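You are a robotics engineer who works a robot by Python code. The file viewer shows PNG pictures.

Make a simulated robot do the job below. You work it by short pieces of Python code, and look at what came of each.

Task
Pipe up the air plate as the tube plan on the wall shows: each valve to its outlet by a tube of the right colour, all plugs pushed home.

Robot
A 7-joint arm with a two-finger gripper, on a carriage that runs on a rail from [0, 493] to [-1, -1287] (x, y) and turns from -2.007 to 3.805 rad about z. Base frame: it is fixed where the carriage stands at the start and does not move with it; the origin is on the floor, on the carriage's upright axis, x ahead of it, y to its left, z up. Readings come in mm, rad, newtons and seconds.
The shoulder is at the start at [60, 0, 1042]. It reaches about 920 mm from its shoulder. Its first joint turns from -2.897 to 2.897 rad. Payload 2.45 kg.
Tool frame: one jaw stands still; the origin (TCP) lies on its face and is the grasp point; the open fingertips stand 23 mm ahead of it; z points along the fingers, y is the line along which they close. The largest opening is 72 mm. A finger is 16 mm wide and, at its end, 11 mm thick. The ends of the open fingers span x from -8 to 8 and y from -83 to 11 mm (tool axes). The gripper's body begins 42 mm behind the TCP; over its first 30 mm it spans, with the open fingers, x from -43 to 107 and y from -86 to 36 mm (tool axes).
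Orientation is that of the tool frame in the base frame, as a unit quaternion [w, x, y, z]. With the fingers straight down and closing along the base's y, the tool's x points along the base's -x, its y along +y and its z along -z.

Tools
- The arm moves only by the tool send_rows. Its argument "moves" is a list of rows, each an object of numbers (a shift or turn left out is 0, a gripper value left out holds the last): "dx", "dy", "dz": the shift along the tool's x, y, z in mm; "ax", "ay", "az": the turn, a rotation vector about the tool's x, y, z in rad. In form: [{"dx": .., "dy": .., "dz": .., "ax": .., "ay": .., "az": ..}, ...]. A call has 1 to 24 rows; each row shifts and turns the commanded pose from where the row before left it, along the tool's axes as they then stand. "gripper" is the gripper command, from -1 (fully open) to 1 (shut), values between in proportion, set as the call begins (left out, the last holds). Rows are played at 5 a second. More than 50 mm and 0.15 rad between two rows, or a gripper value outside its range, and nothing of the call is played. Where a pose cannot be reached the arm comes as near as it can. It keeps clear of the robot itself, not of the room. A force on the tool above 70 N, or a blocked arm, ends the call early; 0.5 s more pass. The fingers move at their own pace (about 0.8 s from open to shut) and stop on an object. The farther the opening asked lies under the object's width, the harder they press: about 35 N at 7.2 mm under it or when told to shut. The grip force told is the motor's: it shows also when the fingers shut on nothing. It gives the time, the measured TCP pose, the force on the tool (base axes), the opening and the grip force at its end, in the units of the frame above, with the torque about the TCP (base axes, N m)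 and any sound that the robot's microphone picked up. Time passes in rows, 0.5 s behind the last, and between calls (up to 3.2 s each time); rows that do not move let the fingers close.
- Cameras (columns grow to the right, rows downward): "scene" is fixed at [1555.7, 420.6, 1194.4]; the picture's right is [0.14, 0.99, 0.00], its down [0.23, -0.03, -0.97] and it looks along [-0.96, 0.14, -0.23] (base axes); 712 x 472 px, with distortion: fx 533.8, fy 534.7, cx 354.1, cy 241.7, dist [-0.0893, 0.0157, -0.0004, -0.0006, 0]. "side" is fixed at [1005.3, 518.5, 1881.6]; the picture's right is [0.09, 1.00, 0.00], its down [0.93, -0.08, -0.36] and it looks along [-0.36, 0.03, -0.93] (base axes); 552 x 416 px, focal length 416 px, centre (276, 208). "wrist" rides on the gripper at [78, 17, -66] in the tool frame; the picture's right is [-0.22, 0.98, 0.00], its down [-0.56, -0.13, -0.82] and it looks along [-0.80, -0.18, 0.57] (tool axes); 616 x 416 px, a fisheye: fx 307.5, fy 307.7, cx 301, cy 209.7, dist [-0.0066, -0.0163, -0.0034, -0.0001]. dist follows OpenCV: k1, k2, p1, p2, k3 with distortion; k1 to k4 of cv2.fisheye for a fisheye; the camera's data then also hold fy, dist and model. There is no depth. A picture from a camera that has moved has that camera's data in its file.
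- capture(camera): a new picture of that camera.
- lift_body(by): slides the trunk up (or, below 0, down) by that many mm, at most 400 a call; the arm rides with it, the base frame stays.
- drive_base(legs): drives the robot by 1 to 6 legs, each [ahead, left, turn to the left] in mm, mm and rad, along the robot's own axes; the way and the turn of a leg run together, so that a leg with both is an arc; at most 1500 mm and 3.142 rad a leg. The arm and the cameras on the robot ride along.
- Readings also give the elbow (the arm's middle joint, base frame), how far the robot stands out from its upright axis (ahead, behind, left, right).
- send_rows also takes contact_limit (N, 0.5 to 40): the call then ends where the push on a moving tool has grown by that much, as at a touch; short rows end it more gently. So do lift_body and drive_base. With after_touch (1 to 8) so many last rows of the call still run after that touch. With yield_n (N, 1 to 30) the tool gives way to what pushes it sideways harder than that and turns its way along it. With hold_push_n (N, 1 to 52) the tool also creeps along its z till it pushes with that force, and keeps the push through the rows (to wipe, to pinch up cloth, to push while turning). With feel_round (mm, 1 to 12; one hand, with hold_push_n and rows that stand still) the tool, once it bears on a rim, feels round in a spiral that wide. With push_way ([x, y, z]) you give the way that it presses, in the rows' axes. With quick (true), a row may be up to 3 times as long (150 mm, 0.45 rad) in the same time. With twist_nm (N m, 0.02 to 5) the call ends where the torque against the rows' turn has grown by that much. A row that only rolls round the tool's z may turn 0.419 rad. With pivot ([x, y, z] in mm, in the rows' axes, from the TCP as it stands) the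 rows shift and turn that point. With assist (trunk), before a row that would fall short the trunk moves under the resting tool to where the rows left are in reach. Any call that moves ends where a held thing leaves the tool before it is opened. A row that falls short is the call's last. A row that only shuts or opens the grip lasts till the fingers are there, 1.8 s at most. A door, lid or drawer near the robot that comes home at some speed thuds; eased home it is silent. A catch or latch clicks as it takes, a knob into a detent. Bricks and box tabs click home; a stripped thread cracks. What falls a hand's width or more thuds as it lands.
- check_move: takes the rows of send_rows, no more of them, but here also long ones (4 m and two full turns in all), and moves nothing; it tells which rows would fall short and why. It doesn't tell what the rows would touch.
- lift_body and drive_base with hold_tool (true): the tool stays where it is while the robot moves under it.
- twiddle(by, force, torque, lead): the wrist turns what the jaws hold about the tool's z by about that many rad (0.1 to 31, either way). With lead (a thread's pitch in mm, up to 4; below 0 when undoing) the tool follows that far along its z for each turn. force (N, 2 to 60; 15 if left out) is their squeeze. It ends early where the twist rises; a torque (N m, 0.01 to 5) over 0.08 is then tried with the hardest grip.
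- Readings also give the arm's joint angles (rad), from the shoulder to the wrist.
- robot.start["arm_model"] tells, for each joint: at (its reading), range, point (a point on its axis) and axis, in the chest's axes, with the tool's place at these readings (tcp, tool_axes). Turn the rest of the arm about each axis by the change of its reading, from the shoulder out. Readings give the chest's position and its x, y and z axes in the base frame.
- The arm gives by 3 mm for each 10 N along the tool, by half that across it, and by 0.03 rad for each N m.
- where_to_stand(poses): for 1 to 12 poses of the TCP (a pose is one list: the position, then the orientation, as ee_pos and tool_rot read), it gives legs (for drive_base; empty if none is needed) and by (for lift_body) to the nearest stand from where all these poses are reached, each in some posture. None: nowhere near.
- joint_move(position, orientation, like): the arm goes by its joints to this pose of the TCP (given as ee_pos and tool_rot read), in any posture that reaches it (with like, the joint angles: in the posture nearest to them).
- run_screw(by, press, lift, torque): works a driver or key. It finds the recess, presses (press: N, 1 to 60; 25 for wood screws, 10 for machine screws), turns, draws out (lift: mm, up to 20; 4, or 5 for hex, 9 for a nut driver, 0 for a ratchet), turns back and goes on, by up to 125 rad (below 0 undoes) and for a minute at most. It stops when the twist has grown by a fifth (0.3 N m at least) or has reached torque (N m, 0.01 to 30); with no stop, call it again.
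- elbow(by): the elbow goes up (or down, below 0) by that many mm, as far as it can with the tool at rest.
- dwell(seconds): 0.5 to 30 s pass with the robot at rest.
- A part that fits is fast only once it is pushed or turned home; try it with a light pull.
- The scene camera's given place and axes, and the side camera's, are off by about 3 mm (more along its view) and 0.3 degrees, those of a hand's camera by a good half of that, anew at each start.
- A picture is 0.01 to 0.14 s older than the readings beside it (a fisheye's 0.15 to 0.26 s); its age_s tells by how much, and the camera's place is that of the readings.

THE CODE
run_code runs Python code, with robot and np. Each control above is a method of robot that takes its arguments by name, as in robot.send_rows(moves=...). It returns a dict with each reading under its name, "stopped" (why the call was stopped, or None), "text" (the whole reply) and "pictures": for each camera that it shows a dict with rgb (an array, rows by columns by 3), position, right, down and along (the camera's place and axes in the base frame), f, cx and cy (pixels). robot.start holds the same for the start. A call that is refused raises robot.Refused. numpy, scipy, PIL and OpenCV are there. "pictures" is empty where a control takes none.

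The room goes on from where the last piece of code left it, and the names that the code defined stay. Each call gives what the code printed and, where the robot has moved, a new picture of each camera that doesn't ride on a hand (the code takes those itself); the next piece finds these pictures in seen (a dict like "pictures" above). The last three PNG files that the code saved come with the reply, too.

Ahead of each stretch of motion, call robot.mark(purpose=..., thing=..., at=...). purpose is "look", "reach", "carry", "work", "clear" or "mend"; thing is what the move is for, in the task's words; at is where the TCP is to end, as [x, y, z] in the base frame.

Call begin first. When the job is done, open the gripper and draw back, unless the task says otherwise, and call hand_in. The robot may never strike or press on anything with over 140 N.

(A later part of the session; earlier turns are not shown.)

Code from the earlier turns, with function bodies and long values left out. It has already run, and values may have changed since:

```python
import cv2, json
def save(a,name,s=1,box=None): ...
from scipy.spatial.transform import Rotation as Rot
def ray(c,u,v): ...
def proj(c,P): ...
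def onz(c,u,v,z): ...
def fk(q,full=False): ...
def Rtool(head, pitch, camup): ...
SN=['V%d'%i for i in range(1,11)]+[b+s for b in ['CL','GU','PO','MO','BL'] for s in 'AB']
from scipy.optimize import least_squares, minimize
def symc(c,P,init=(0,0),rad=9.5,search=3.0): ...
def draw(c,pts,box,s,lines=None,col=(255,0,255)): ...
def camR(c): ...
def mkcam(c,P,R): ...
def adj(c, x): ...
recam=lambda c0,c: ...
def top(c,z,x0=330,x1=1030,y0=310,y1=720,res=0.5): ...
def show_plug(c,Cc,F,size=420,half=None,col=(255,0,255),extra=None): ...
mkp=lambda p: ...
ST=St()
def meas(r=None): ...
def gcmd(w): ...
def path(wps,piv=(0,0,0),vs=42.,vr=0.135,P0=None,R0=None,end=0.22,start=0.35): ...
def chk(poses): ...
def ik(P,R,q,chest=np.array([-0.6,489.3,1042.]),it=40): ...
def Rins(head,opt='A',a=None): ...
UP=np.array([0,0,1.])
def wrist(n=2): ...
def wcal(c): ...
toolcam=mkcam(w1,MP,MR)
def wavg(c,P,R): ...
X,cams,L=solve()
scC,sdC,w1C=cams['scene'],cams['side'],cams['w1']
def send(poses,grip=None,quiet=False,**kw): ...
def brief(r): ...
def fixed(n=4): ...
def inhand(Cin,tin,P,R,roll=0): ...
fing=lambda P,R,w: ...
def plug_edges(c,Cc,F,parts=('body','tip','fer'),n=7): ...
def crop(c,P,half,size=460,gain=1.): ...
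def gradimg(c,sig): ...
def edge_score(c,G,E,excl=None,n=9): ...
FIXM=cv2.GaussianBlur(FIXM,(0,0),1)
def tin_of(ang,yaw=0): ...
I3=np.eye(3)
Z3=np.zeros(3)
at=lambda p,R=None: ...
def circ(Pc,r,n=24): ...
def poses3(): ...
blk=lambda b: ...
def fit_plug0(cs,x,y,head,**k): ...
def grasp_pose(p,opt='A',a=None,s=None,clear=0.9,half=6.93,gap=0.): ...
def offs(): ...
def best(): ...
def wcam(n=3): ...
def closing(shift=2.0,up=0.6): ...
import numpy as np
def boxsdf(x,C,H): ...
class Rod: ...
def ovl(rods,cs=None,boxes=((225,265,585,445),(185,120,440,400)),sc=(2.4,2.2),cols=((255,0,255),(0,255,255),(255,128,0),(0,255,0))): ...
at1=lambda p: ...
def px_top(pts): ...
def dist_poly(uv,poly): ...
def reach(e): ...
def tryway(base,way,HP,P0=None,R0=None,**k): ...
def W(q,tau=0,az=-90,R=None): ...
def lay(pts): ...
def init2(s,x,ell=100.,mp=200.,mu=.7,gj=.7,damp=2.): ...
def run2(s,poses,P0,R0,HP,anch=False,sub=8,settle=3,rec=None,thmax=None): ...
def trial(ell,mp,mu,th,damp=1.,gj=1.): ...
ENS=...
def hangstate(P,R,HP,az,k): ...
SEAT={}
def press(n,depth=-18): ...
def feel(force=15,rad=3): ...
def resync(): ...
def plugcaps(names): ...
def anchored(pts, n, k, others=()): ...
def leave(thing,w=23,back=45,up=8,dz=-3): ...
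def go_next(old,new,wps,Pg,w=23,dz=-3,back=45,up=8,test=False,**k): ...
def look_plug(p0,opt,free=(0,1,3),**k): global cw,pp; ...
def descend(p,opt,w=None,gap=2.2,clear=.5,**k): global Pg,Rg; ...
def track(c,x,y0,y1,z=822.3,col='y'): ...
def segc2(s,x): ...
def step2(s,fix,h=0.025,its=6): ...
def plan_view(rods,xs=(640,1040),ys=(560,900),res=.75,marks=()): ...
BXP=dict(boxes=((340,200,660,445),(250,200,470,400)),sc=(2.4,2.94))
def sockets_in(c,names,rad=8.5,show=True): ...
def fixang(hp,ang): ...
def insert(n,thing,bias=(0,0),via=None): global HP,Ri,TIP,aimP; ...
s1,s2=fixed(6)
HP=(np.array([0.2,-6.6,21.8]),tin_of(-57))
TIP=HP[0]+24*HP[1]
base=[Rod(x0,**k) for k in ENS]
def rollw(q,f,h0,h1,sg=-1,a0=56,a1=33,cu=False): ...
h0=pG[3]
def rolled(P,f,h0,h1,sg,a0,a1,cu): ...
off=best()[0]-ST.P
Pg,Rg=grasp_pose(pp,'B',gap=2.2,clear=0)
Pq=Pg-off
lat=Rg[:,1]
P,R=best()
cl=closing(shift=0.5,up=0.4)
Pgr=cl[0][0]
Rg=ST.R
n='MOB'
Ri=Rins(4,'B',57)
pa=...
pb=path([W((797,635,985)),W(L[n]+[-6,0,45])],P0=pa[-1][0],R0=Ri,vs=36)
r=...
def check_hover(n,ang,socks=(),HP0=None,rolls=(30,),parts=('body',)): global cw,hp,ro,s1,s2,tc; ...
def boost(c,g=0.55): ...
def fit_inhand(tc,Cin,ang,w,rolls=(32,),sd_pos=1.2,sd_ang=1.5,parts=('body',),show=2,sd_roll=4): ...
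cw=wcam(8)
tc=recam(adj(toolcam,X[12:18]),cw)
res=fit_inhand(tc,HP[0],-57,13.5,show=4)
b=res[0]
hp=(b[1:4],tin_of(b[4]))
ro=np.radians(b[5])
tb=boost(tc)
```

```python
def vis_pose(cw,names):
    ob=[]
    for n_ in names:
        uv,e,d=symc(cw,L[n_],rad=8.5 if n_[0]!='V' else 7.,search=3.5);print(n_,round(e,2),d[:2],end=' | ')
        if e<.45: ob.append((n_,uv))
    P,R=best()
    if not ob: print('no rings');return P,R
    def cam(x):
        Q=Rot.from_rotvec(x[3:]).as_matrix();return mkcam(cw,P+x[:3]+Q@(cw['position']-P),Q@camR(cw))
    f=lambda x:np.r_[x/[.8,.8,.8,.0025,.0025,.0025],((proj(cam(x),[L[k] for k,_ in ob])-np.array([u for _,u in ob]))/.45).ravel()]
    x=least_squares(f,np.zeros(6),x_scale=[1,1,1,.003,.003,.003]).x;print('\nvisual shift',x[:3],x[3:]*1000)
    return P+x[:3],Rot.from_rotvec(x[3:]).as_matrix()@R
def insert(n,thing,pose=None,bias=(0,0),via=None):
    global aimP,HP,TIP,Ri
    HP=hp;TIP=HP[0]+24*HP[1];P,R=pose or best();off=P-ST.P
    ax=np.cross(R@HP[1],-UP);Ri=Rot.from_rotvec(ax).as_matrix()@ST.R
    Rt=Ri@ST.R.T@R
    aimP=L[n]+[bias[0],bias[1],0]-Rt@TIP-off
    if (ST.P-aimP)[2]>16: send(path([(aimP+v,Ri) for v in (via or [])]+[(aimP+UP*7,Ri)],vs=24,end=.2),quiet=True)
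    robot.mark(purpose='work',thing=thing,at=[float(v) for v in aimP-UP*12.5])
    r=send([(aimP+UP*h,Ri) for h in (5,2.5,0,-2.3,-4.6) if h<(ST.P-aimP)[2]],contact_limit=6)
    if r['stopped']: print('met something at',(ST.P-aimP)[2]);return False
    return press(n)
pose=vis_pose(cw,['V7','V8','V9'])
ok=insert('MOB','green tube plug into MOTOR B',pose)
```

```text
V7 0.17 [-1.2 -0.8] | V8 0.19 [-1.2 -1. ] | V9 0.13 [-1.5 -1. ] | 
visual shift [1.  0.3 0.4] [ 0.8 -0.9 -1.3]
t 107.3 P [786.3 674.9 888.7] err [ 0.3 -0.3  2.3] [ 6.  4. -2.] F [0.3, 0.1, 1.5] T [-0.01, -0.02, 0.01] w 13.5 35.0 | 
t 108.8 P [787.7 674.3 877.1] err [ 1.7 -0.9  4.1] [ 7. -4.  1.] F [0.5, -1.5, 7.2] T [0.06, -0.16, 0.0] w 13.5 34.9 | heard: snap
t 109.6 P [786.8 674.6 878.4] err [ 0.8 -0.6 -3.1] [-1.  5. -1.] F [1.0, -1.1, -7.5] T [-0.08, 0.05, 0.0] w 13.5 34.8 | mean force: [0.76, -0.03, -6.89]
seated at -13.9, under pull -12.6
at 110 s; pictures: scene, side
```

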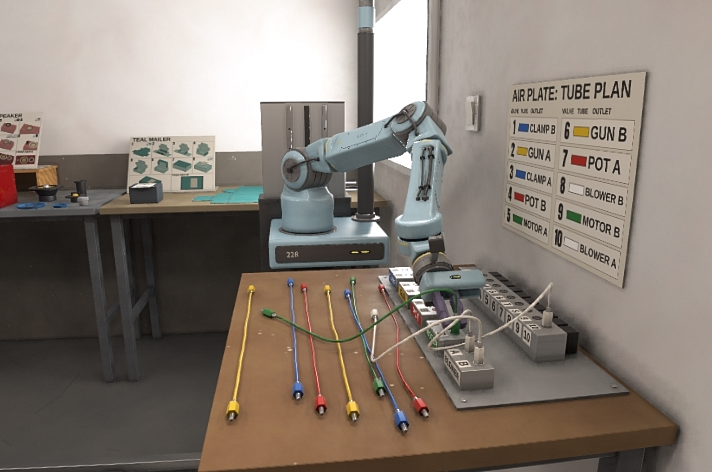

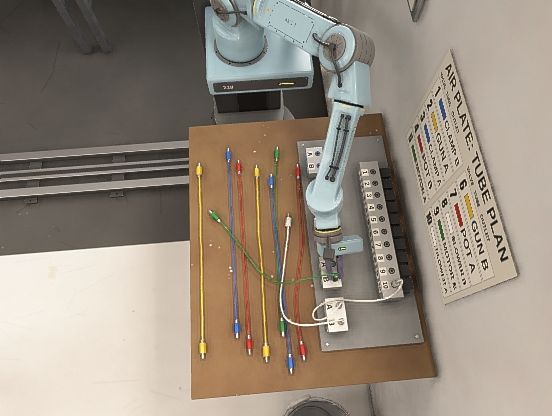

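```python
def press(n,depth=-18):
    r=send([(aimP+UP*h,Ri) for h in np.linspace((ST.P-aimP)[2],depth,6)[1:]],contact_limit=24)
    snap='snap' in r['text'];z1=(meas()[0]-aimP)[2];f1=r['wrist_force']
    if not snap: print('NO SNAP, depth',z1);return False
    z0=depth+f1[2]*0.55   # where the push would be nil
    r=send([(aimP+UP*h,Ri) for h in (z0,z0+2.4,z0+2.4,z0+2.4)]);z2=(meas()[0]-aimP)[2]
    print('seated at %.1f, under pull %.1f'%(z1,z2));SEAT[n]=(z1,z2,f1,r['wrist_force']);return True
def simj(poses,every=4,q=None,quiet=False):
    q=np.array(ST.r['joint angles'] if q is None else q);o=[]
    for P,R in poses:
        q,e=ik(P,R,q);ps=fk(q,True)[2]+[-0.6,489.3,1042.];o.append(np.r_[q,np.linalg.norm(ps[5]-ps[1]),ps[3]])
    o=np.array(o)
    if not quiet: np.set_printoptions(precision=2);print(o[list(range(0,len(o)-1,every))+[len(o)-1]]);np.set_printoptions(precision=1)
    print('max elbow y %.0f, max reach %.0f, last q'%(o[:,9].max(),o[:,7].max()),o[-1,:7]);return o
s1,s2=fixed(5)
c0=onz(s2,214,216,826);pF,e=fit_plug0([s1,s2],c0[0],c0[1],-138);print(pF,e,reach(pF))
Pg,Rg=grasp_pose(pF,'B',gap=2.2)
wps=[(np.array([690,560,965.]),Rtool(20,66,True)),(Pg+UP*40,Rg)]
rl,Pb=leave('');way=path([(Pb,ST.R)]+wps,P0=rl[-1][0],R0=ST.R,vs=46,vr=.145)
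Rv=Rins(22,'B',57);Rmid=Rtool(30,80,True)
w_=[(Pg+UP*35,Rg),(np.array([690,450,990.]),Rmid),W((815,590,1040),R=Rv),W((845,700,1040),R=Rv),W((820,795,1000),R=Rv),W(L['V9']+[-3,0,48],R=Rv)]
ps=path(w_,P0=Pg,R0=Rg,vs=42)
o=simj(way+[(Pg,Rg)]+ps,5)
save(np.hstack([show_plug(s2,*mkp(pF),400,30),top(s2,826,380,1020,320,720,1.0)[:400]]),'a.png')
```

```text
[ 603.   388.2  826.2 -139.6    0.     0. ] 1.3189042835949873 [658.8 637.5]
[[  -0.75    1.19   -0.81    1.48   -0.41   -0.43   -1.78  592.55  360.55  733.01 1169.01]
 [  -0.45    0.78   -0.51    1.62   -1.92   -0.55   -0.91  560.79  347.42  606.19 1305.82]
 [  -0.33    0.92   -0.66    1.39   -2.27   -1.31   -0.58  612.08  390.09  579.06 1262.91]
 [  -0.31    1.15   -0.74    1.26   -2.47   -1.54   -0.55  637.31  431.85  580.66 1180.4 ]
 [  -0.28    1.01   -0.71    1.27   -2.38   -1.49   -0.57  634.17  411.52  565.8  1232.73]
 [  -0.23    0.81   -0.57    1.37   -2.11   -1.08   -0.77  615.23  372.39  542.05 1297.88]
 [  -0.14    0.73   -0.24    1.43   -1.55   -0.51   -1.45  602.86  355.36  522.71 1320.4 ]
 [  -0.48    0.93   -0.4     1.11   -1.79   -0.36   -0.96  661.79  372.22  636.59 1258.03]
 [  -0.24    1.03    0.36    1.25   -2.23    0.29   -1.28  638.55  412.58  589.8  1219.15]]
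max elbow y 742, max reach 662, last q [-0.2  1.   0.4  1.3 -2.2  0.3 -1.3]
at 110 s; pictures: a.png
```

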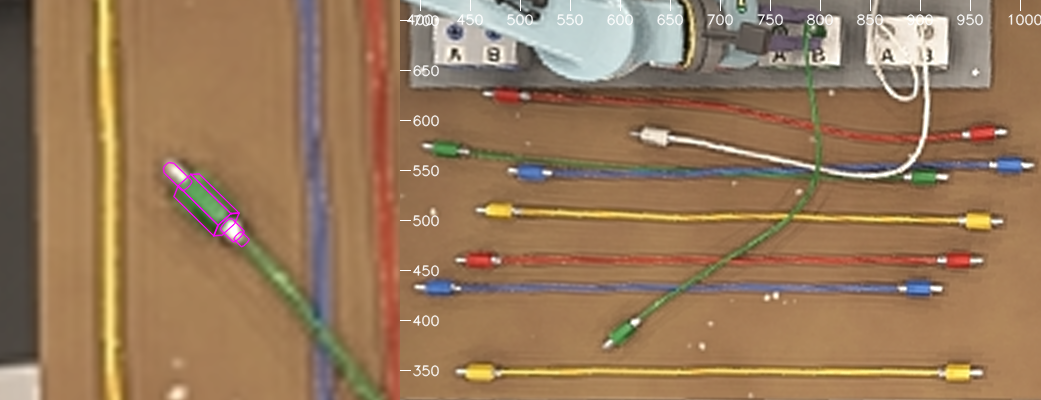

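```python
r=go_next('green tube plug in MOTOR B','green tube, second plug for valve 9',wps,Pg,w=22,dz=-3.2)
if r: Pg,Rg=look_plug(pF,'B',free=(0,1,3,5))
```

```text
16 every row is in reach
t 114.5 P [618.9 389.1 884.3] err [ 0.5 -0.2 -0.3] [-1. -1.  5.] F [-0.9, -0.2, 0.0] T [-0.04, 0.04, 0.01] w 22.1 0.0 | 
[-0.316, 1.164, -0.756, 1.253, -2.457, -1.536, -0.569] [433.9, 583.0, 1179.0]
plug [ 602.6  387.4  826.2 -139.9    0.    -2.1] 0.46 off [ 0.8 -0.4  0. ]
at 115 s; pictures: scene, side, a.png
```

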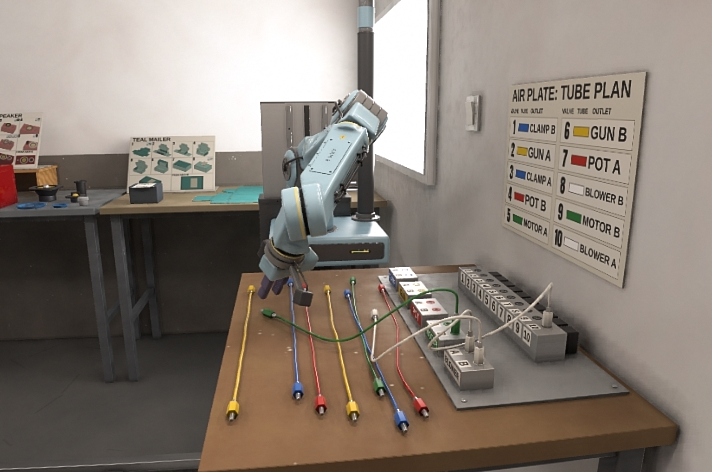

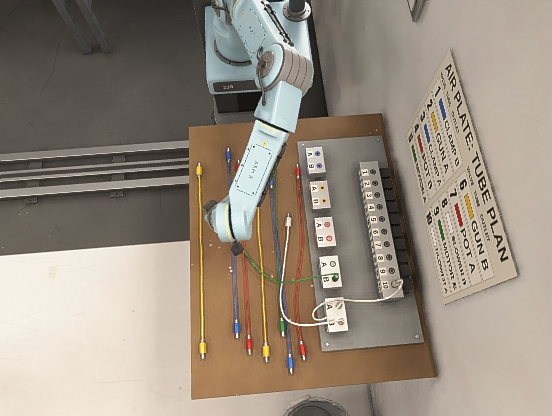

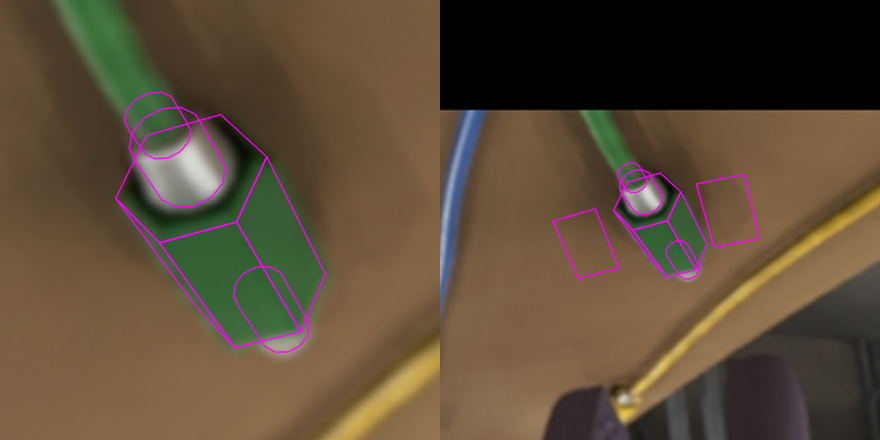

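```python
def take(p,opt,w=None,gap=2.2,clear=.2,**k):
    """down round the plug and shut; returns False if the fingers stand on something"""
    global Pg,Rg,Pgr
    off=best()[0]-ST.P;Pg,Rg=grasp_pose(p,opt,gap=gap,clear=clear,**k)
    r=send(path([(Pg-off,Rg)],vs=22,end=0.15),grip=None if w is None else gcmd(w))
    f=r['wrist_force'][2]
    if f>6: print('pressing',f);return False
    cl=closing(shift=gap-.2,up=max(0,f)*0.35);Pgr=cl[0][0]
    r=send(cl,grip=1.0);return 11<r['gripper_width']<14.6
ok=take(pp,'B')
n='V9';Ri=Rins(22,'B',56.7);HP=(np.array([0.2,-6.6,21.6]),tin_of(-56.7));TIP=HP[0]+24*HP[1]
if ok:
    ps=path([(Pgr+UP*35,Rg),(np.array([700,455,1000.]),Rtool(30,80,True)),W((835,570,1050)),W((868,690,1060)),W((830,790,1010)),W(L[n]+[-4,0,48])],vs=47,vr=.145)
    c=chk(ps);print(len(ps),c)
    robot.mark(purpose='carry',thing='green tube, second plug to valve 9',at=[float(v) for v in at(L[n]+UP*7)])
    if 'every' in c: r=send(ps);print(r['joint angles'],r['elbow']);check_hover(n,-56.7)
```

```text
t 115.8 P [618.8 387.3 844. ] err [ 1.8 -1.2  0.1] [-1. -1.  1.] F [-0.8, -0.1, -0.3] T [-0.01, 0.0, 0.0] w 22.1 0.1 | 
t 116.7 P [616.9 389.3 843.7] err [ 1.2 -0.7 -0.2] [-1. -1.  1.] F [0.5, 0.4, 0.8] T [0.01, 0.05, -0.01] w 13.7 34.2 | mean force: [-0.51, -0.07, 0.56]
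23 every row is in reach
t 121.9 P [782.1 810.2 954.1] err [ 1.4 -0.4  0.1] [1. 2. 3.] F [0.2, -1.2, -0.3] T [-0.04, 0.0, 0.0] w 13.7 34.6 | 
[-0.675, 1.052, -0.483, 1.258, -0.923, -0.281, -1.724] [363.5, 706.8, 1212.5]
[[-362.5    0.5   -6.7   22.2  -57.5   33.7    0.7    0.1]
 [-362.1    0.8   -6.7   21.9  -57.2   33.6    0.6   -0.4]]
off [ 0.5 -0.3 -0.2] tip-socket [-3.4  0.1 47.7] axis [-0.8 -0.2]
at 122 s; pictures: scene, side, a.png
```

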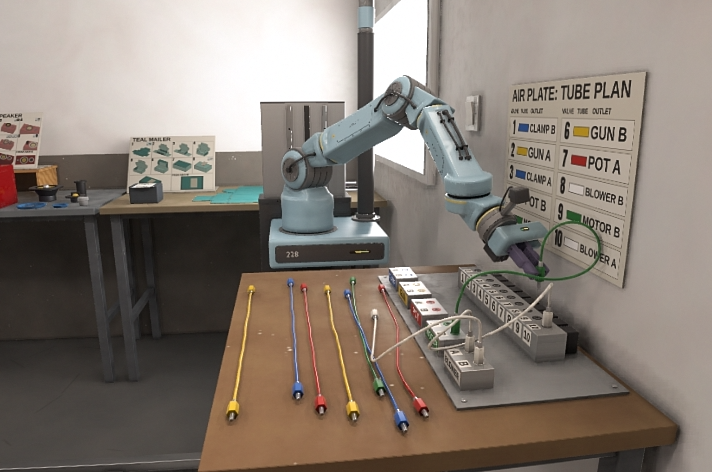

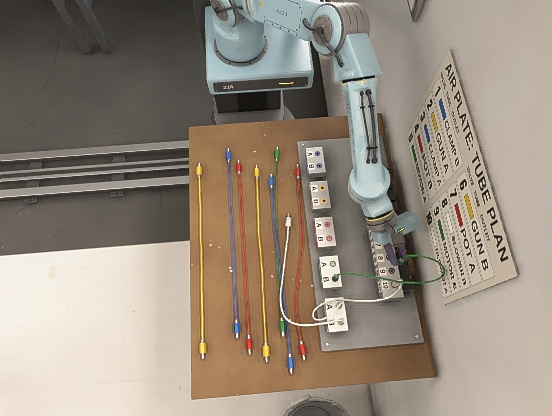

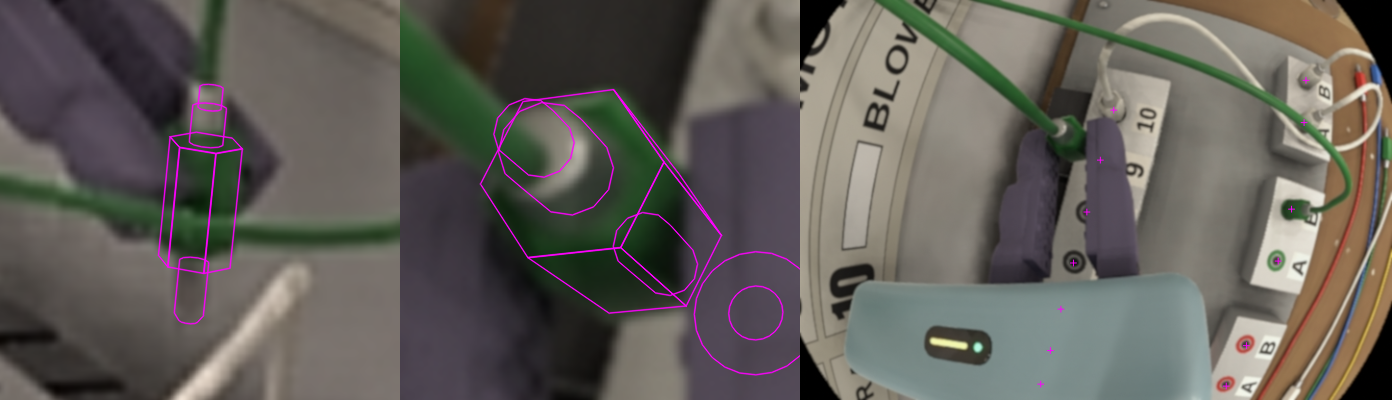

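```python
pose=vis_pose(cw,['V7','MOA','POB','POA'])
ok=insert('V9','green tube plug into valve 9',pose)
s1,s2=fixed(4);save(ovl([],**BXP),'a.png')
```

```text
V7 0.04 [ 0.8 -0.5] | MOA 0.02 [0.  1.8] | POB 0.06 [1.  1.8] | POA 0.09 [1.5 1.8] | 
visual shift [-0.   0.   2.1] [-2.   1.1  1. ]
t 124.5 P [785.2 810.7 901.4] err [1.5 0.4 2. ] [4. 2. 4.] F [0.2, 0.2, 2.4] T [0.01, -0.09, 0.02] w 13.7 34.7 | 
t 125.7 P [784.1 808.8 891.6] err [ 0.4 -1.5  5.6] [ 7. -7.  3.] F [3.7, -0.7, 10.2] T [0.08, -0.16, 0.0] w 13.4 35.1 | heard: snap
t 126.6 P [784.5 809.  891.9] err [ 0.8 -1.3 -2.1] [0. 5. 2.] F [0.3, 0.4, -4.6] T [-0.06, 0.05, 0.02] w 13.4 34.7 | mean force: [0.47, -0.24, -3.55]
seated at -12.4, under pull -12.1
at 127 s; pictures: scene, side, a.png
```

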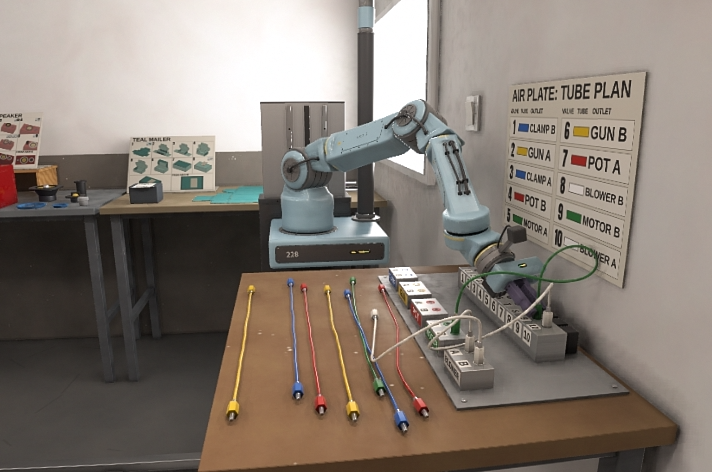

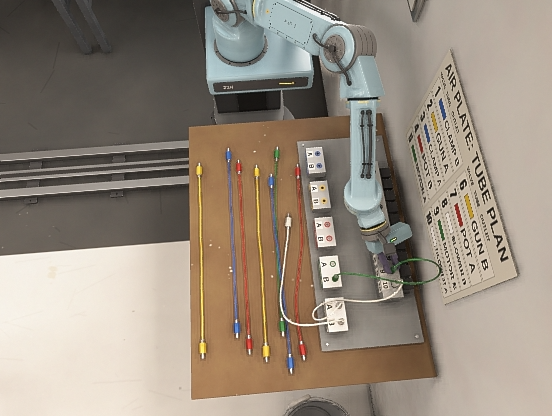

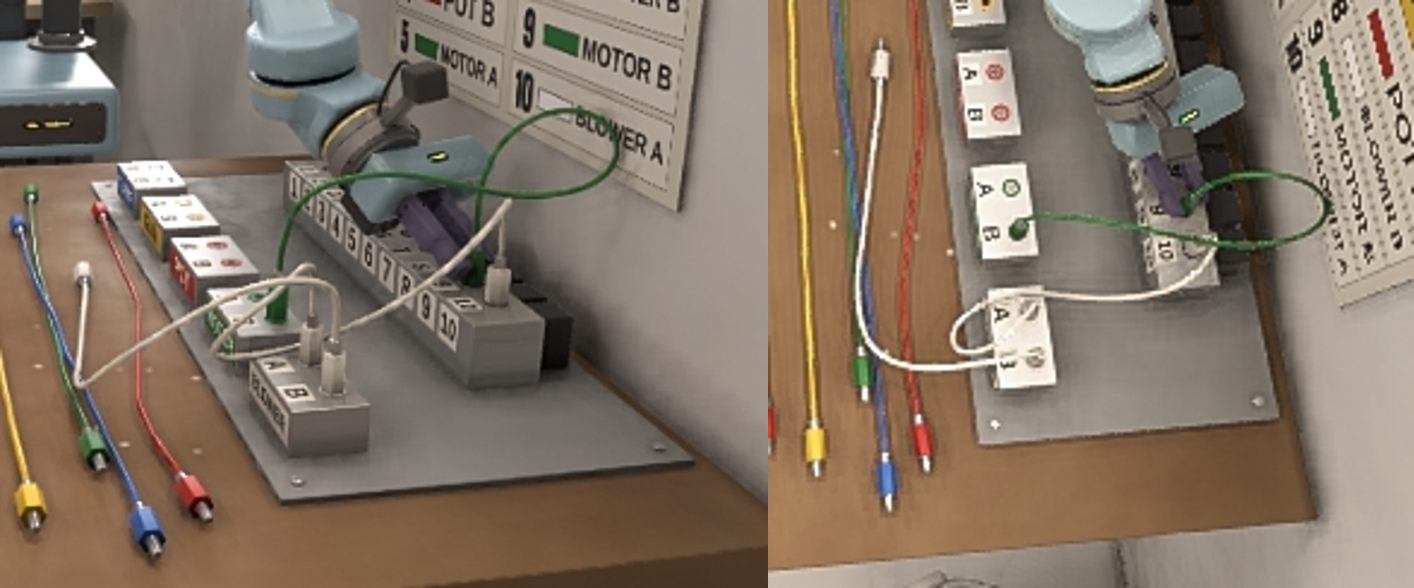

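```python
c0=onz(s2,288,221,826);pF,e=fit_plug0([s1,s2],c0[0],c0[1],166);print(pF,e,reach(pF))
Pg,Rg=grasp_pose(pF,'B',gap=2.2)
wps=[(np.array([690,690,990.]),Rtool(8,62,True)),(Pg+UP*40,Rg)]
r=go_next('green tube plug in valve 9','white tube from BLOWER B, second plug for valve 8',wps,Pg,w=22,dz=-2.2)
if r: Pg,Rg=look_plug(pF,'B',free=(0,1,3,5))
```

```text
[636.7 583.8 826.2 172.3   0.    0. ] 2.107850936991623 [736.5 694.7]
16 every row is in reach
t 131.9 P [649.1 570.3 884. ] err [ 1.3 -2.8 -0.6] [2. 2. 4.] F [-0.4, 0.5, 0.5] T [0.0, 0.02, -0.01] w 22.4 0.1 | 
[-0.33, 1.258, -0.63, 0.894, -1.758, -2.173, 0.695] [442.1, 596.0, 1139.4]
plug [638.3 584.5 826.2 172.1   0.   -3.3] 0.77 off [-0.  -1.  -0.4]
at 132 s; pictures: scene, side, a.png
```

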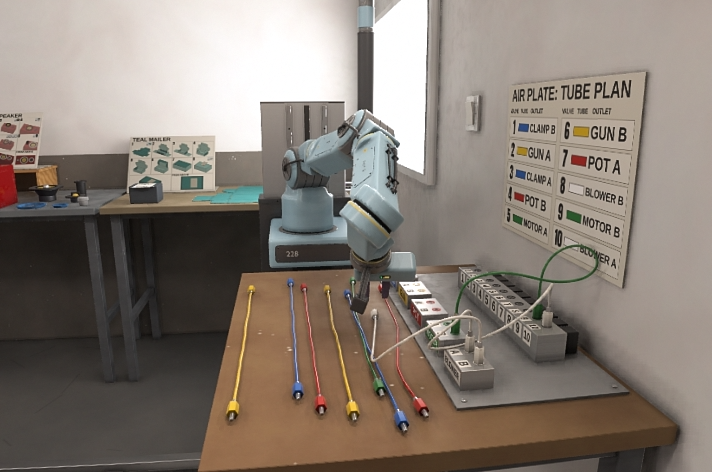

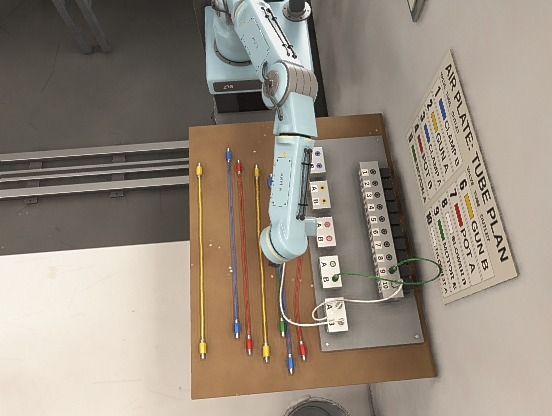

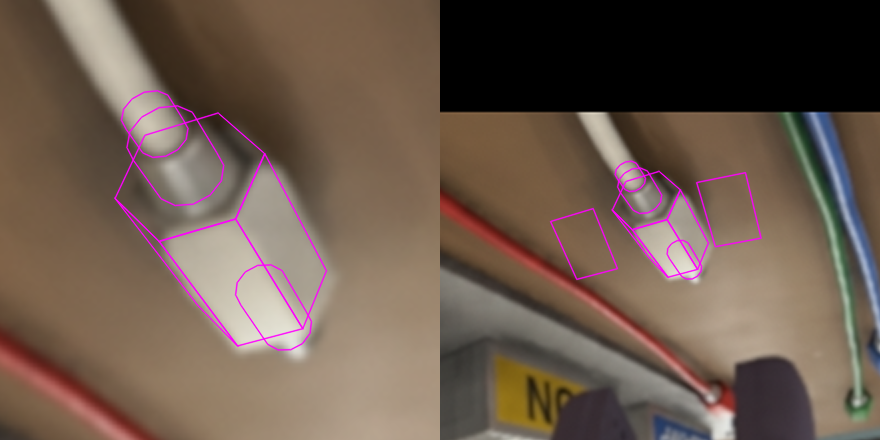

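```python
ok=take(pp,'B')
n='V8';Ri=Rins(22,'B',56.7);HP=(np.array([0.2,-6.6,21.6]),tin_of(-56.7));TIP=HP[0]+24*HP[1]
if ok:
    ps=path([(Pgr+UP*35,Rg),(np.array([710,570,1020.]),Rtool(5,80,True)),W((835,615,1075)),W((868,700,1095)),W((795,790,1070)),W((752,816,985)),W(L[n]+[-6,-1,48])],vs=47,vr=.145)
    c=chk(ps);print(len(ps),c)
    robot.mark(purpose='carry',thing='white tube, second plug to valve 8',at=[float(v) for v in at(L[n]+UP*7)])
    if 'every' in c: r=send(ps);print(r['joint angles'],r['elbow']);check_hover(n,-56.7);save(ovl([],**BXP),'b.png')
```

```text
t 133.3 P [648.4 574.2 844. ] err [-0.5 -0.4 -0.3] [3. 0. 5.] F [0.5, -0.4, 1.3] T [-0.02, -0.01, 0.02] w 22.4 0.0 | 
t 134.1 P [649.2 576.3 845.9] err [-0.  -0.2  1.2] [ 2.  1. -1.] F [0.2, 0.0, 0.6] T [-0.02, 0.0, -0.02] w 13.6 34.2 | mean force: [-0.05, -0.03, 0.21]
24 every row is in reach
t 139.5 P [743.9 809.3 953.8] err [-0.8 -0.3 -0.2] [ 3.  1. -0.] F [-0.1, 0.1, -0.7] T [-0.01, -0.02, 0.0] w 13.6 35.3 | 
[-0.927, 1.129, -0.897, 1.429, -0.747, -0.56, -1.456] [312.4, 772.4, 1195.9]
[[-406.3    0.3   -6.9   21.2  -55.9   27.3   -0.3   -0.3]
 [-406.     0.6   -6.8   20.9  -55.9   27.4   -0.4   -0.8]]
off [-0.2  0.5 -0.4] tip-socket [-6.2 -0.2 48. ] axis [0.7 0.5]
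at 140 s; pictures: scene, side, a.png, b.png
```

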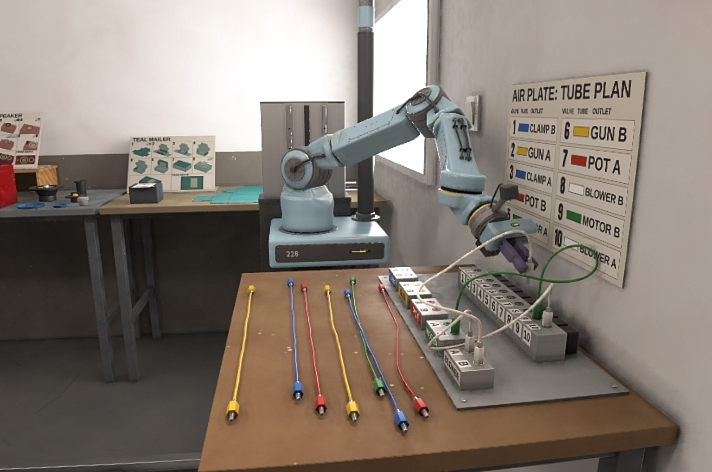

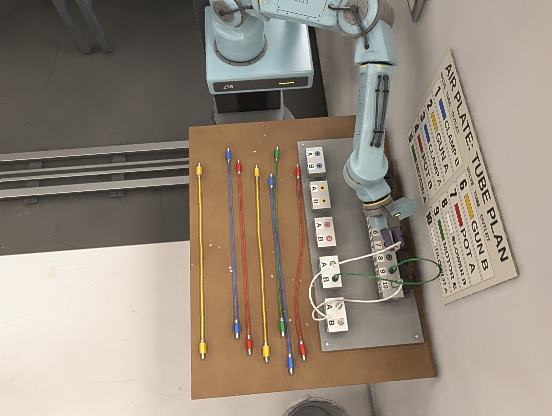

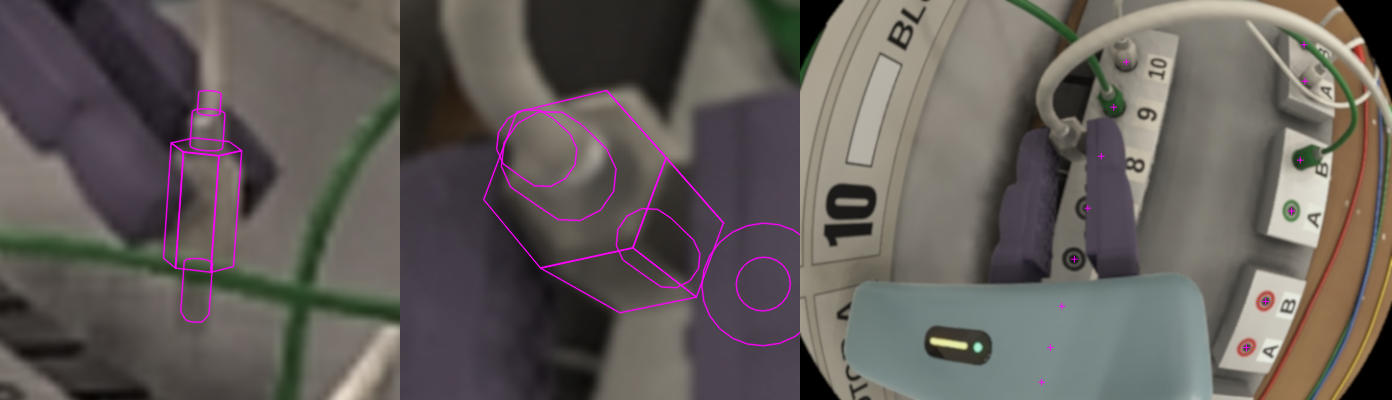

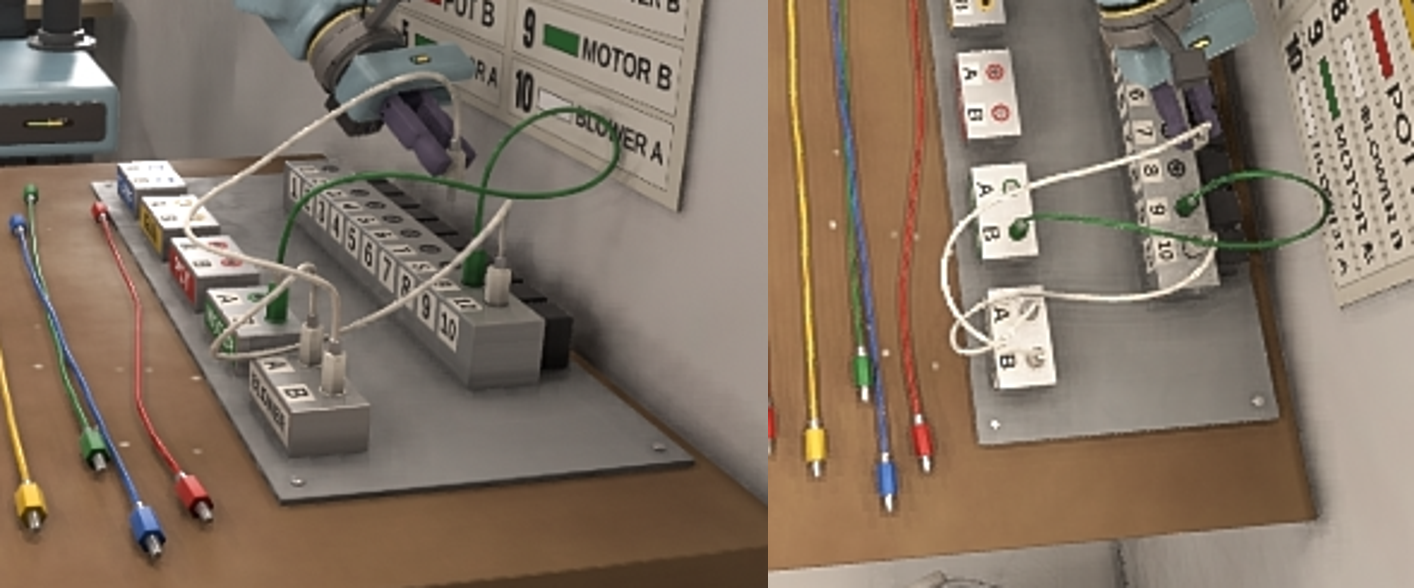

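```python
simj(path([W(L[n]-UP*14)],vs=10),quiet=True)
print('switch',onz(scC,473,112,0)*0+(lambda o,d:o+d*(890-o[1])/d[1])(*ray(scC,473,112)),'window edge',(lambda o,d:o+d*(885-o[1])/d[1])(*ray(scC,433,150)))
pose=vis_pose(cw,['V6','MOA','POB','POA'])
ok=insert('V8','white tube plug into valve 8',pose);print(ST.r['elbow'])
s1,s2=fixed(4);save(ovl([],**BXP),'a.png');save(top(s2,826),'b.png')
```

```text
max elbow y 783, max reach 613, last q [-0.9  1.3 -0.9  1.4 -0.6 -0.6 -1.5]
switch [ 274.  890. 1196.] window edge [ -49.5  885.  1081.3]
V6 0.02 [0. 0.] | MOA 0.04 [ 0.  -0.2] | POB 0.06 [ 0.  -0.2] | POA 0.05 [-0.2 -0.2] | 
visual shift [-0.   0.  -0.2] [ 0.4 -0.2  0.3]
t 142.8 P [751.7 810.9 903.2] err [0.3 0.8 1.3] [ 1. -0. -1.] F [-0.1, 0.0, 1.5] T [0.07, -0.04, 0.01] w 13.6 34.5 | 
t 144.0 P [751.7 809.5 896.3] err [ 0.3 -0.6  7.8] [ 7. -6. -0.] F [-2.7, 0.6, 13.8] T [0.2, -0.15, 0.04] w 13.6 34.8 | heard: snap
t 144.9 P [752.1 809.8 896.7] err [ 0.7 -0.3 -1.8] [-2.  4. -1.] F [-2.5, 1.3, -4.1] T [0.02, 0.14, 0.06] w 13.6 34.8 | mean force: [-2.89, 0.14, -3.89]
seated at -10.2, under pull -9.8
[325.7, 775.5, 1155.1]
at 145 s; pictures: scene, side, a.png, b.png
```

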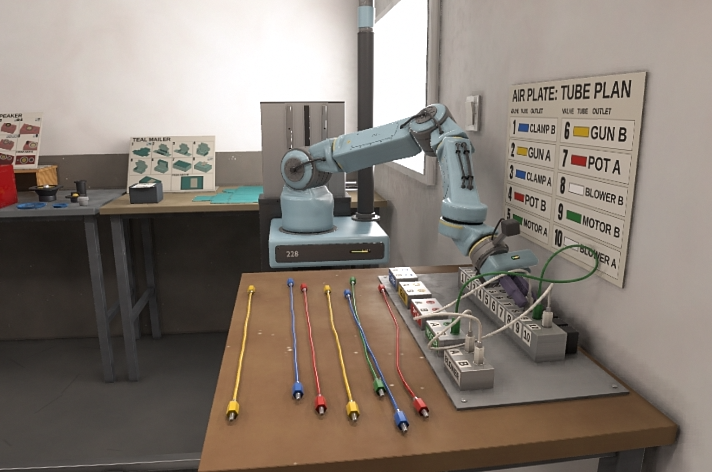

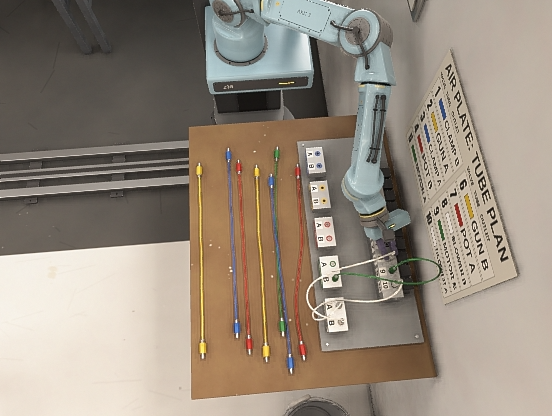

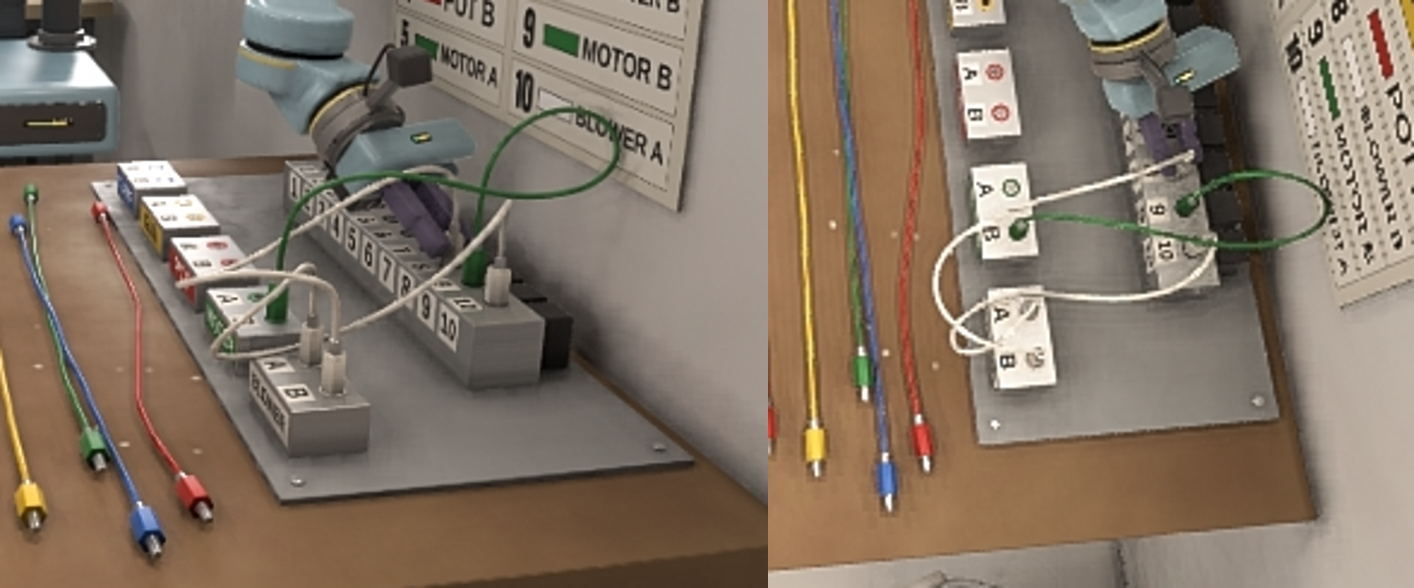

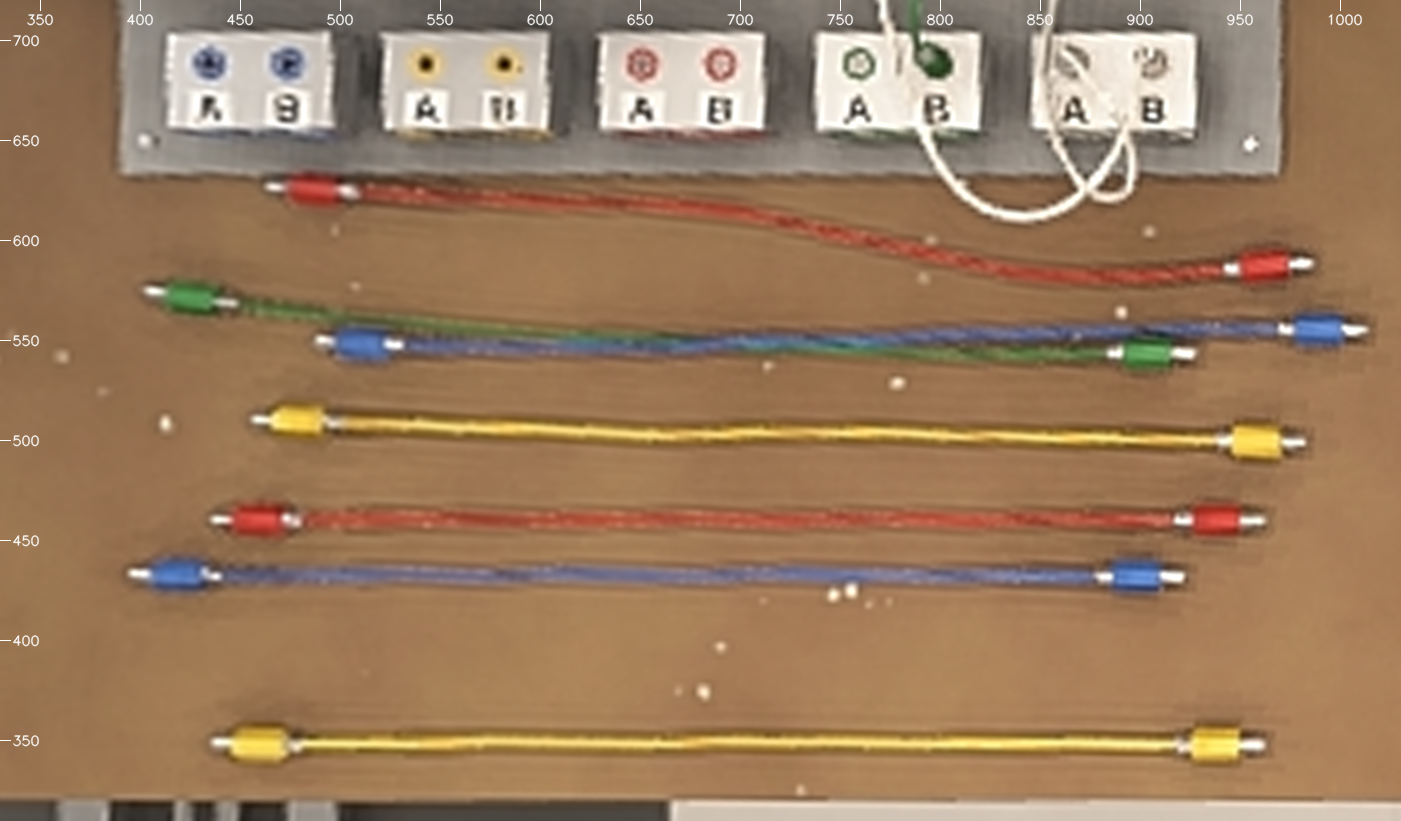

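```python
pG2,e=fit_plug0([s2],427,572,173);print(pG2,e)
Pg,Rg=grasp_pose(pG2,'B',gap=2.2);HP=(np.array([0.2,-6.6,21.6]),tin_of(-56.7));TIP=HP[0]+24*HP[1]
x0=lay([pG2[:2],(520,559),(650,550),(780,544),(902,544)]);base=[Rod(x0,**k) for k in ENS]
n='MOA';Ri=Rins(6,'B',56.7)
def up_path(Pg,Rg,top,tau=20,az=-85,vs=36,mid=None):
    hd=np.degrees(np.arctan2(-Rg[1,2],-Rg[0,2]));Pt,Rt=W(top,tau,az)
    m=Pg+(Pt-Pg)*[.75,.5,.5] if mid is None else np.array(mid,float)
    Rm=Rot.from_rotvec(0.42*Rot.from_matrix(Rt@Rg.T).as_rotvec()).as_matrix()@Rg
    return path([(Pg+UP*35,Rg),(m,Rm),(Pt,Rt)],P0=Pg,R0=Rg,vs=vs,vr=.13,end=.12)
for top_ in [(393,629,1175),(393,629,1195),(370,625,1165)]:
    pa=up_path(Pg,Rg,top_);rs=tryway(base,pa,HP,P0=Pg,R0=Rg,settle=4);print([r_.x[-1] for r_ in rs])
    pb=path([W((430,628,1150),20,-85),W((560,632,1085),15,-85),W((690,650,1000),6),W(L[n]+[-8,-2,45])],P0=pa[-1][0],R0=pa[-1][1],vs=36)
    rs=tryway(rs,pb,HP,P0=pa[-1][0],R0=pa[-1][1])
wps=[(np.array([600,700,1000.]),Rtool(10,62,True)),(Pg+UP*40,Rg)]
rl,Pb=leave('');way=path([(Pb,ST.R)]+wps,P0=rl[-1][0],R0=ST.R,vs=46,vr=.145)
o=simj(way+[(Pg,Rg)]+pa+pb,5)
save(plan_view([r_.x for r_ in rs],xs=(320,1000),ys=(480,900),res=.8),'a.png')
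```

```text
[428.7 570.9 826.2 172.9   0.    0. ] 0.696549032766787
17 rows; 440 566 z836 h35 p81 r273/288 | 485 570 z836 h7 p73 r293/324 | 506 572 z835 h3 p71 r314/346
[array([441.6, 567.1, 823.7]), array([488.8, 570.4, 824.2]), array([510. , 572.7, 824.1])]
16 rows; 458 567 z824 h-178 p0 r562/520 | 501 568 z824 h171 p-0 r600/558 | 522 571 z823 h173 p0 r622/580
17 rows; 393 567 z837 h176 p87 r496/453 | 405 571 z837 h111 p89 r417/384 | 428 574 z837 h17 p86 r241/268
[array([392.5, 566.8, 824.9]), array([405.2, 571. , 825. ]), array([428.5, 574. , 824.8])]
16 rows; 431 569 z824 h-176 p0 r536/495 | 419 571 z824 h-179 p0 r525/482 | 441 572 z823 h172 p1 r542/499
17 rows; 453 561 z835 h17 p70 r264/290 | 490 566 z835 h6 p65 r297/328 | 510 569 z835 h2 p65 r318/350
[array([457.4, 562.3, 823.5]), array([495.3, 566.7, 824. ]), array([515.3, 569.1, 823.9])]
16 rows; 472 563 z824 h-178 p0 r575/534 | 507 565 z824 h172 p-0 r607/564 | 527 569 z823 h177 p0 r629/587
[[  -0.93    1.21   -0.9     1.43   -0.62   -0.59   -1.52  602.83  316.93  781.3  1162.94]
 [  -1.02    0.76   -0.91    1.81   -1.8    -0.55   -0.64  514.92  240.25  727.91 1318.73]
 [  -0.93    0.74   -0.98    1.93   -2.04   -1.21   -0.11  483.28  257.97  701.   1328.3 ]
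 [  -0.69    0.95   -0.82    1.92   -2.01   -1.52    0.    484.91  344.74  686.66 1256.12]
 [  -0.81    0.75   -0.93    2.09   -2.04   -1.38   -0.08  439.54  283.44  681.99 1322.88]
 [  -1.65    0.16   -1.54    2.43   -2.32   -0.65   -0.13  333.62   92.31  558.08 1442.51]
 [  -2.58    0.51   -2.55    2.54   -1.66   -0.55   -0.76  300.11  -72.66  597.2  1412.33]
 [  -2.56    0.44   -2.49    2.51   -1.2    -0.46   -1.24  308.91  -48.35  587.56 1422.74]
 [  -1.13    0.35   -1.06    2.25   -0.6    -0.53   -1.85  391.48  155.59  616.12 1417.34]
 [  -0.86    0.84   -0.89    1.85   -0.54   -0.58   -1.73  505.24  288.73  711.85 1295.17]
 [  -0.83    1.07   -0.87    1.64   -0.46   -0.51   -1.73  556.19  329.52  741.83 1213.7 ]]
max elbow y 786, max reach 603, last q [-0.8  1.1 -0.9  1.6 -0.5 -0.5 -1.7]
at 145 s; pictures: a.png
```

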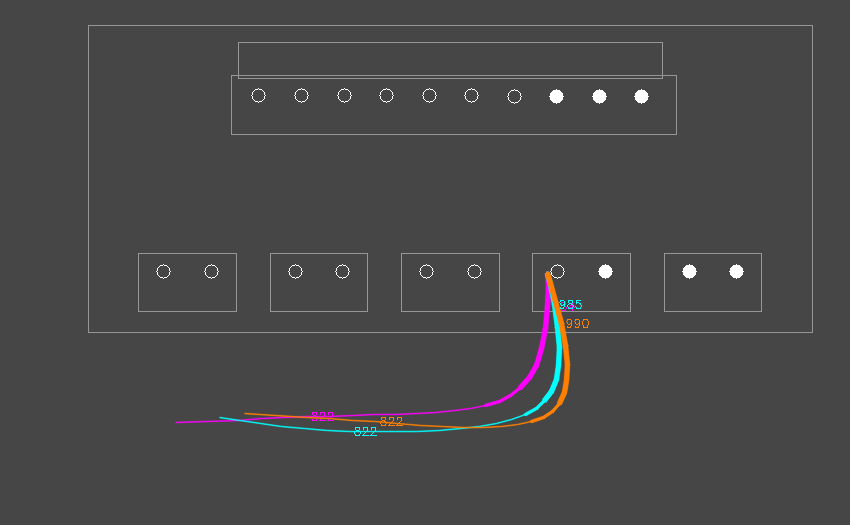

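```python
CH=np.array([-0.6,489.3,1042.])
def simj(poses,every=4,q=None,quiet=False,ch=None):
    ch=CH if ch is None else np.array(ch,float);q=np.array(ST.r['joint angles'] if q is None else q);o=[]
    for P,R in poses:
        q,e=ik(P,R,q,chest=ch);ps=fk(q,True)[2]+ch;o.append(np.r_[q,np.linalg.norm(ps[5]-ps[1]),ps[3]])
    o=np.array(o)
    if not quiet: np.set_printoptions(precision=2);print(o[list(range(0,len(o)-1,every))+[len(o)-1]]);np.set_printoptions(precision=1)
    print('elbow y max %.0f, reach %.0f..%.0f, max step %.2f, qmin'%(o[:,9].max(),o[:,7].min(),o[:,7].max(),np.abs(np.diff(o[:,:7],axis=0)).max()),o[:,:7].min(0),'qmax',o[:,:7].max(0));return o
for cy in (489,340):
  for tau,az in ((20,-85),(45,-60)):
    pa=up_path(Pg,Rg,(395,625,1205),tau,az)
    pb=path([W((440,628,1160),tau,az),W((560,632,1090),tau*.6,az-10),W((690,650,1000),6),W(L['MOA']+[-8,-2,45])],P0=pa[-1][0],R0=pa[-1][1],vs=36)
    print(cy,tau,end=' ');o=simj(way[4:]+[(Pg,Rg)]+pa+pb,quiet=True,ch=[0,cy,1042])
  for n_,hd in (('V7',22),('V4',22),('V1',25),('CLA',10)):
    Rv=Rins(hd,'B',56.7);Pq,Rq=grasp_pose(np.array([480,560,826.2,180,0,0]),'B')
    pv=path([(Pq+UP*35,Rq),(np.array([560,600,1020.]),Rtool(10,80,True)),W(L[n_]+[20,-40,150],R=Rv),W(L[n_]-UP*12,R=Rv)],P0=Pq,R0=Rq)
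    q=ik(Pq,Rq,o[len(way)-4,:7],chest=np.array([0,cy,1042.]))[0];print('  ',n_,end=' ');simj(pv,q=q,quiet=True,ch=[0,cy,1042])
```

```text
489 20 elbow y max 737, reach 332..556, max step 0.51, qmin [-2.6  0.2 -2.6  1.6 -2.4 -1.5 -2.1] qmax [-0.7  1.1 -0.8  2.4 -0.4 -0.4  0. ]
489 45 elbow y max 727, reach 372..556, max step 0.36, qmin [-3.4 -0.9 -3.   1.6 -3.  -1.5 -1. ] qmax [-0.7  1.  -0.6  2.3 -1.5  0.5  0.6]
   V7 elbow y max 775, reach 506..595, max step 0.28, qmin [-0.9  0.7 -1.   1.5 -2.1 -1.6 -1.8] qmax [-0.6  1.1 -0.6  1.8 -0.4 -0.3  0. ]
   V4 elbow y max 814, reach 489..539, max step 0.55, qmin [-1.1  0.6 -1.   1.7 -2.1 -1.6 -1.9] qmax [-0.6  1.1 -0.6  1.9 -0.1 -0.3  0. ]
   V1 elbow y max 830, reach 408..539, max step 0.62, qmin [-1.4  0.4 -1.   1.7 -2.1 -1.6 -2.1] qmax [-0.6  1.1 -0.6  2.2  0.  -0.2  0. ]
   CLA elbow y max 843, reach 269..539, max step 0.84, qmin [-1.5  0.4 -1.3  1.7 -2.1 -1.6 -2.1] qmax [-0.6  1.1 -0.8  2.6  0.3 -0.2  0. ]
340 20 elbow y max 653, reach 391..617, max step 0.35, qmin [-2.6  0.3 -2.1  1.4 -2.9 -1.6 -0.2] qmax [-0.9  1.1 -0.5  2.3 -1.9  0.2  0.4]
340 45 elbow y max 653, reach 406..617, max step 0.80, qmin [-4.1 -1.1 -3.8  1.4 -3.4 -1.6 -0.2] qmax [-0.9  1.  -0.5  2.2 -1.9  0.2  1.3]
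   V7 elbow y max 642, reach 556..669, max step 0.28, qmin [-1.1  0.8 -1.   1.1 -2.1 -1.7 -1. ] qmax [-0.8  1.2 -0.2  1.6 -1.7  0.2  0.4]
   V4 elbow y max 609, reach 553..590, max step 0.41, qmin [-1.2  0.7 -1.   1.5 -2.4 -1.7 -1.1] qmax [-0.8  1.1 -0.   1.7 -1.7  0.5  0.4]
   V1 elbow y max 603, reach 504..577, max step 0.51, qmin [-1.3  0.5 -1.   1.6 -2.6 -1.7 -1. ] qmax [-0.8  1.1  0.   1.9 -1.9  0.7  0.4]
   CLA elbow y max 619, reach 370..579, max step 0.48, qmin [-1.4  0.4 -1.   1.5 -2.6 -1.7 -0.7] qmax [-0.8  1.1 -0.2  2.3 -1.9  1.   0.4]
at 145 s; pictures: none, as the robot has not moved
```

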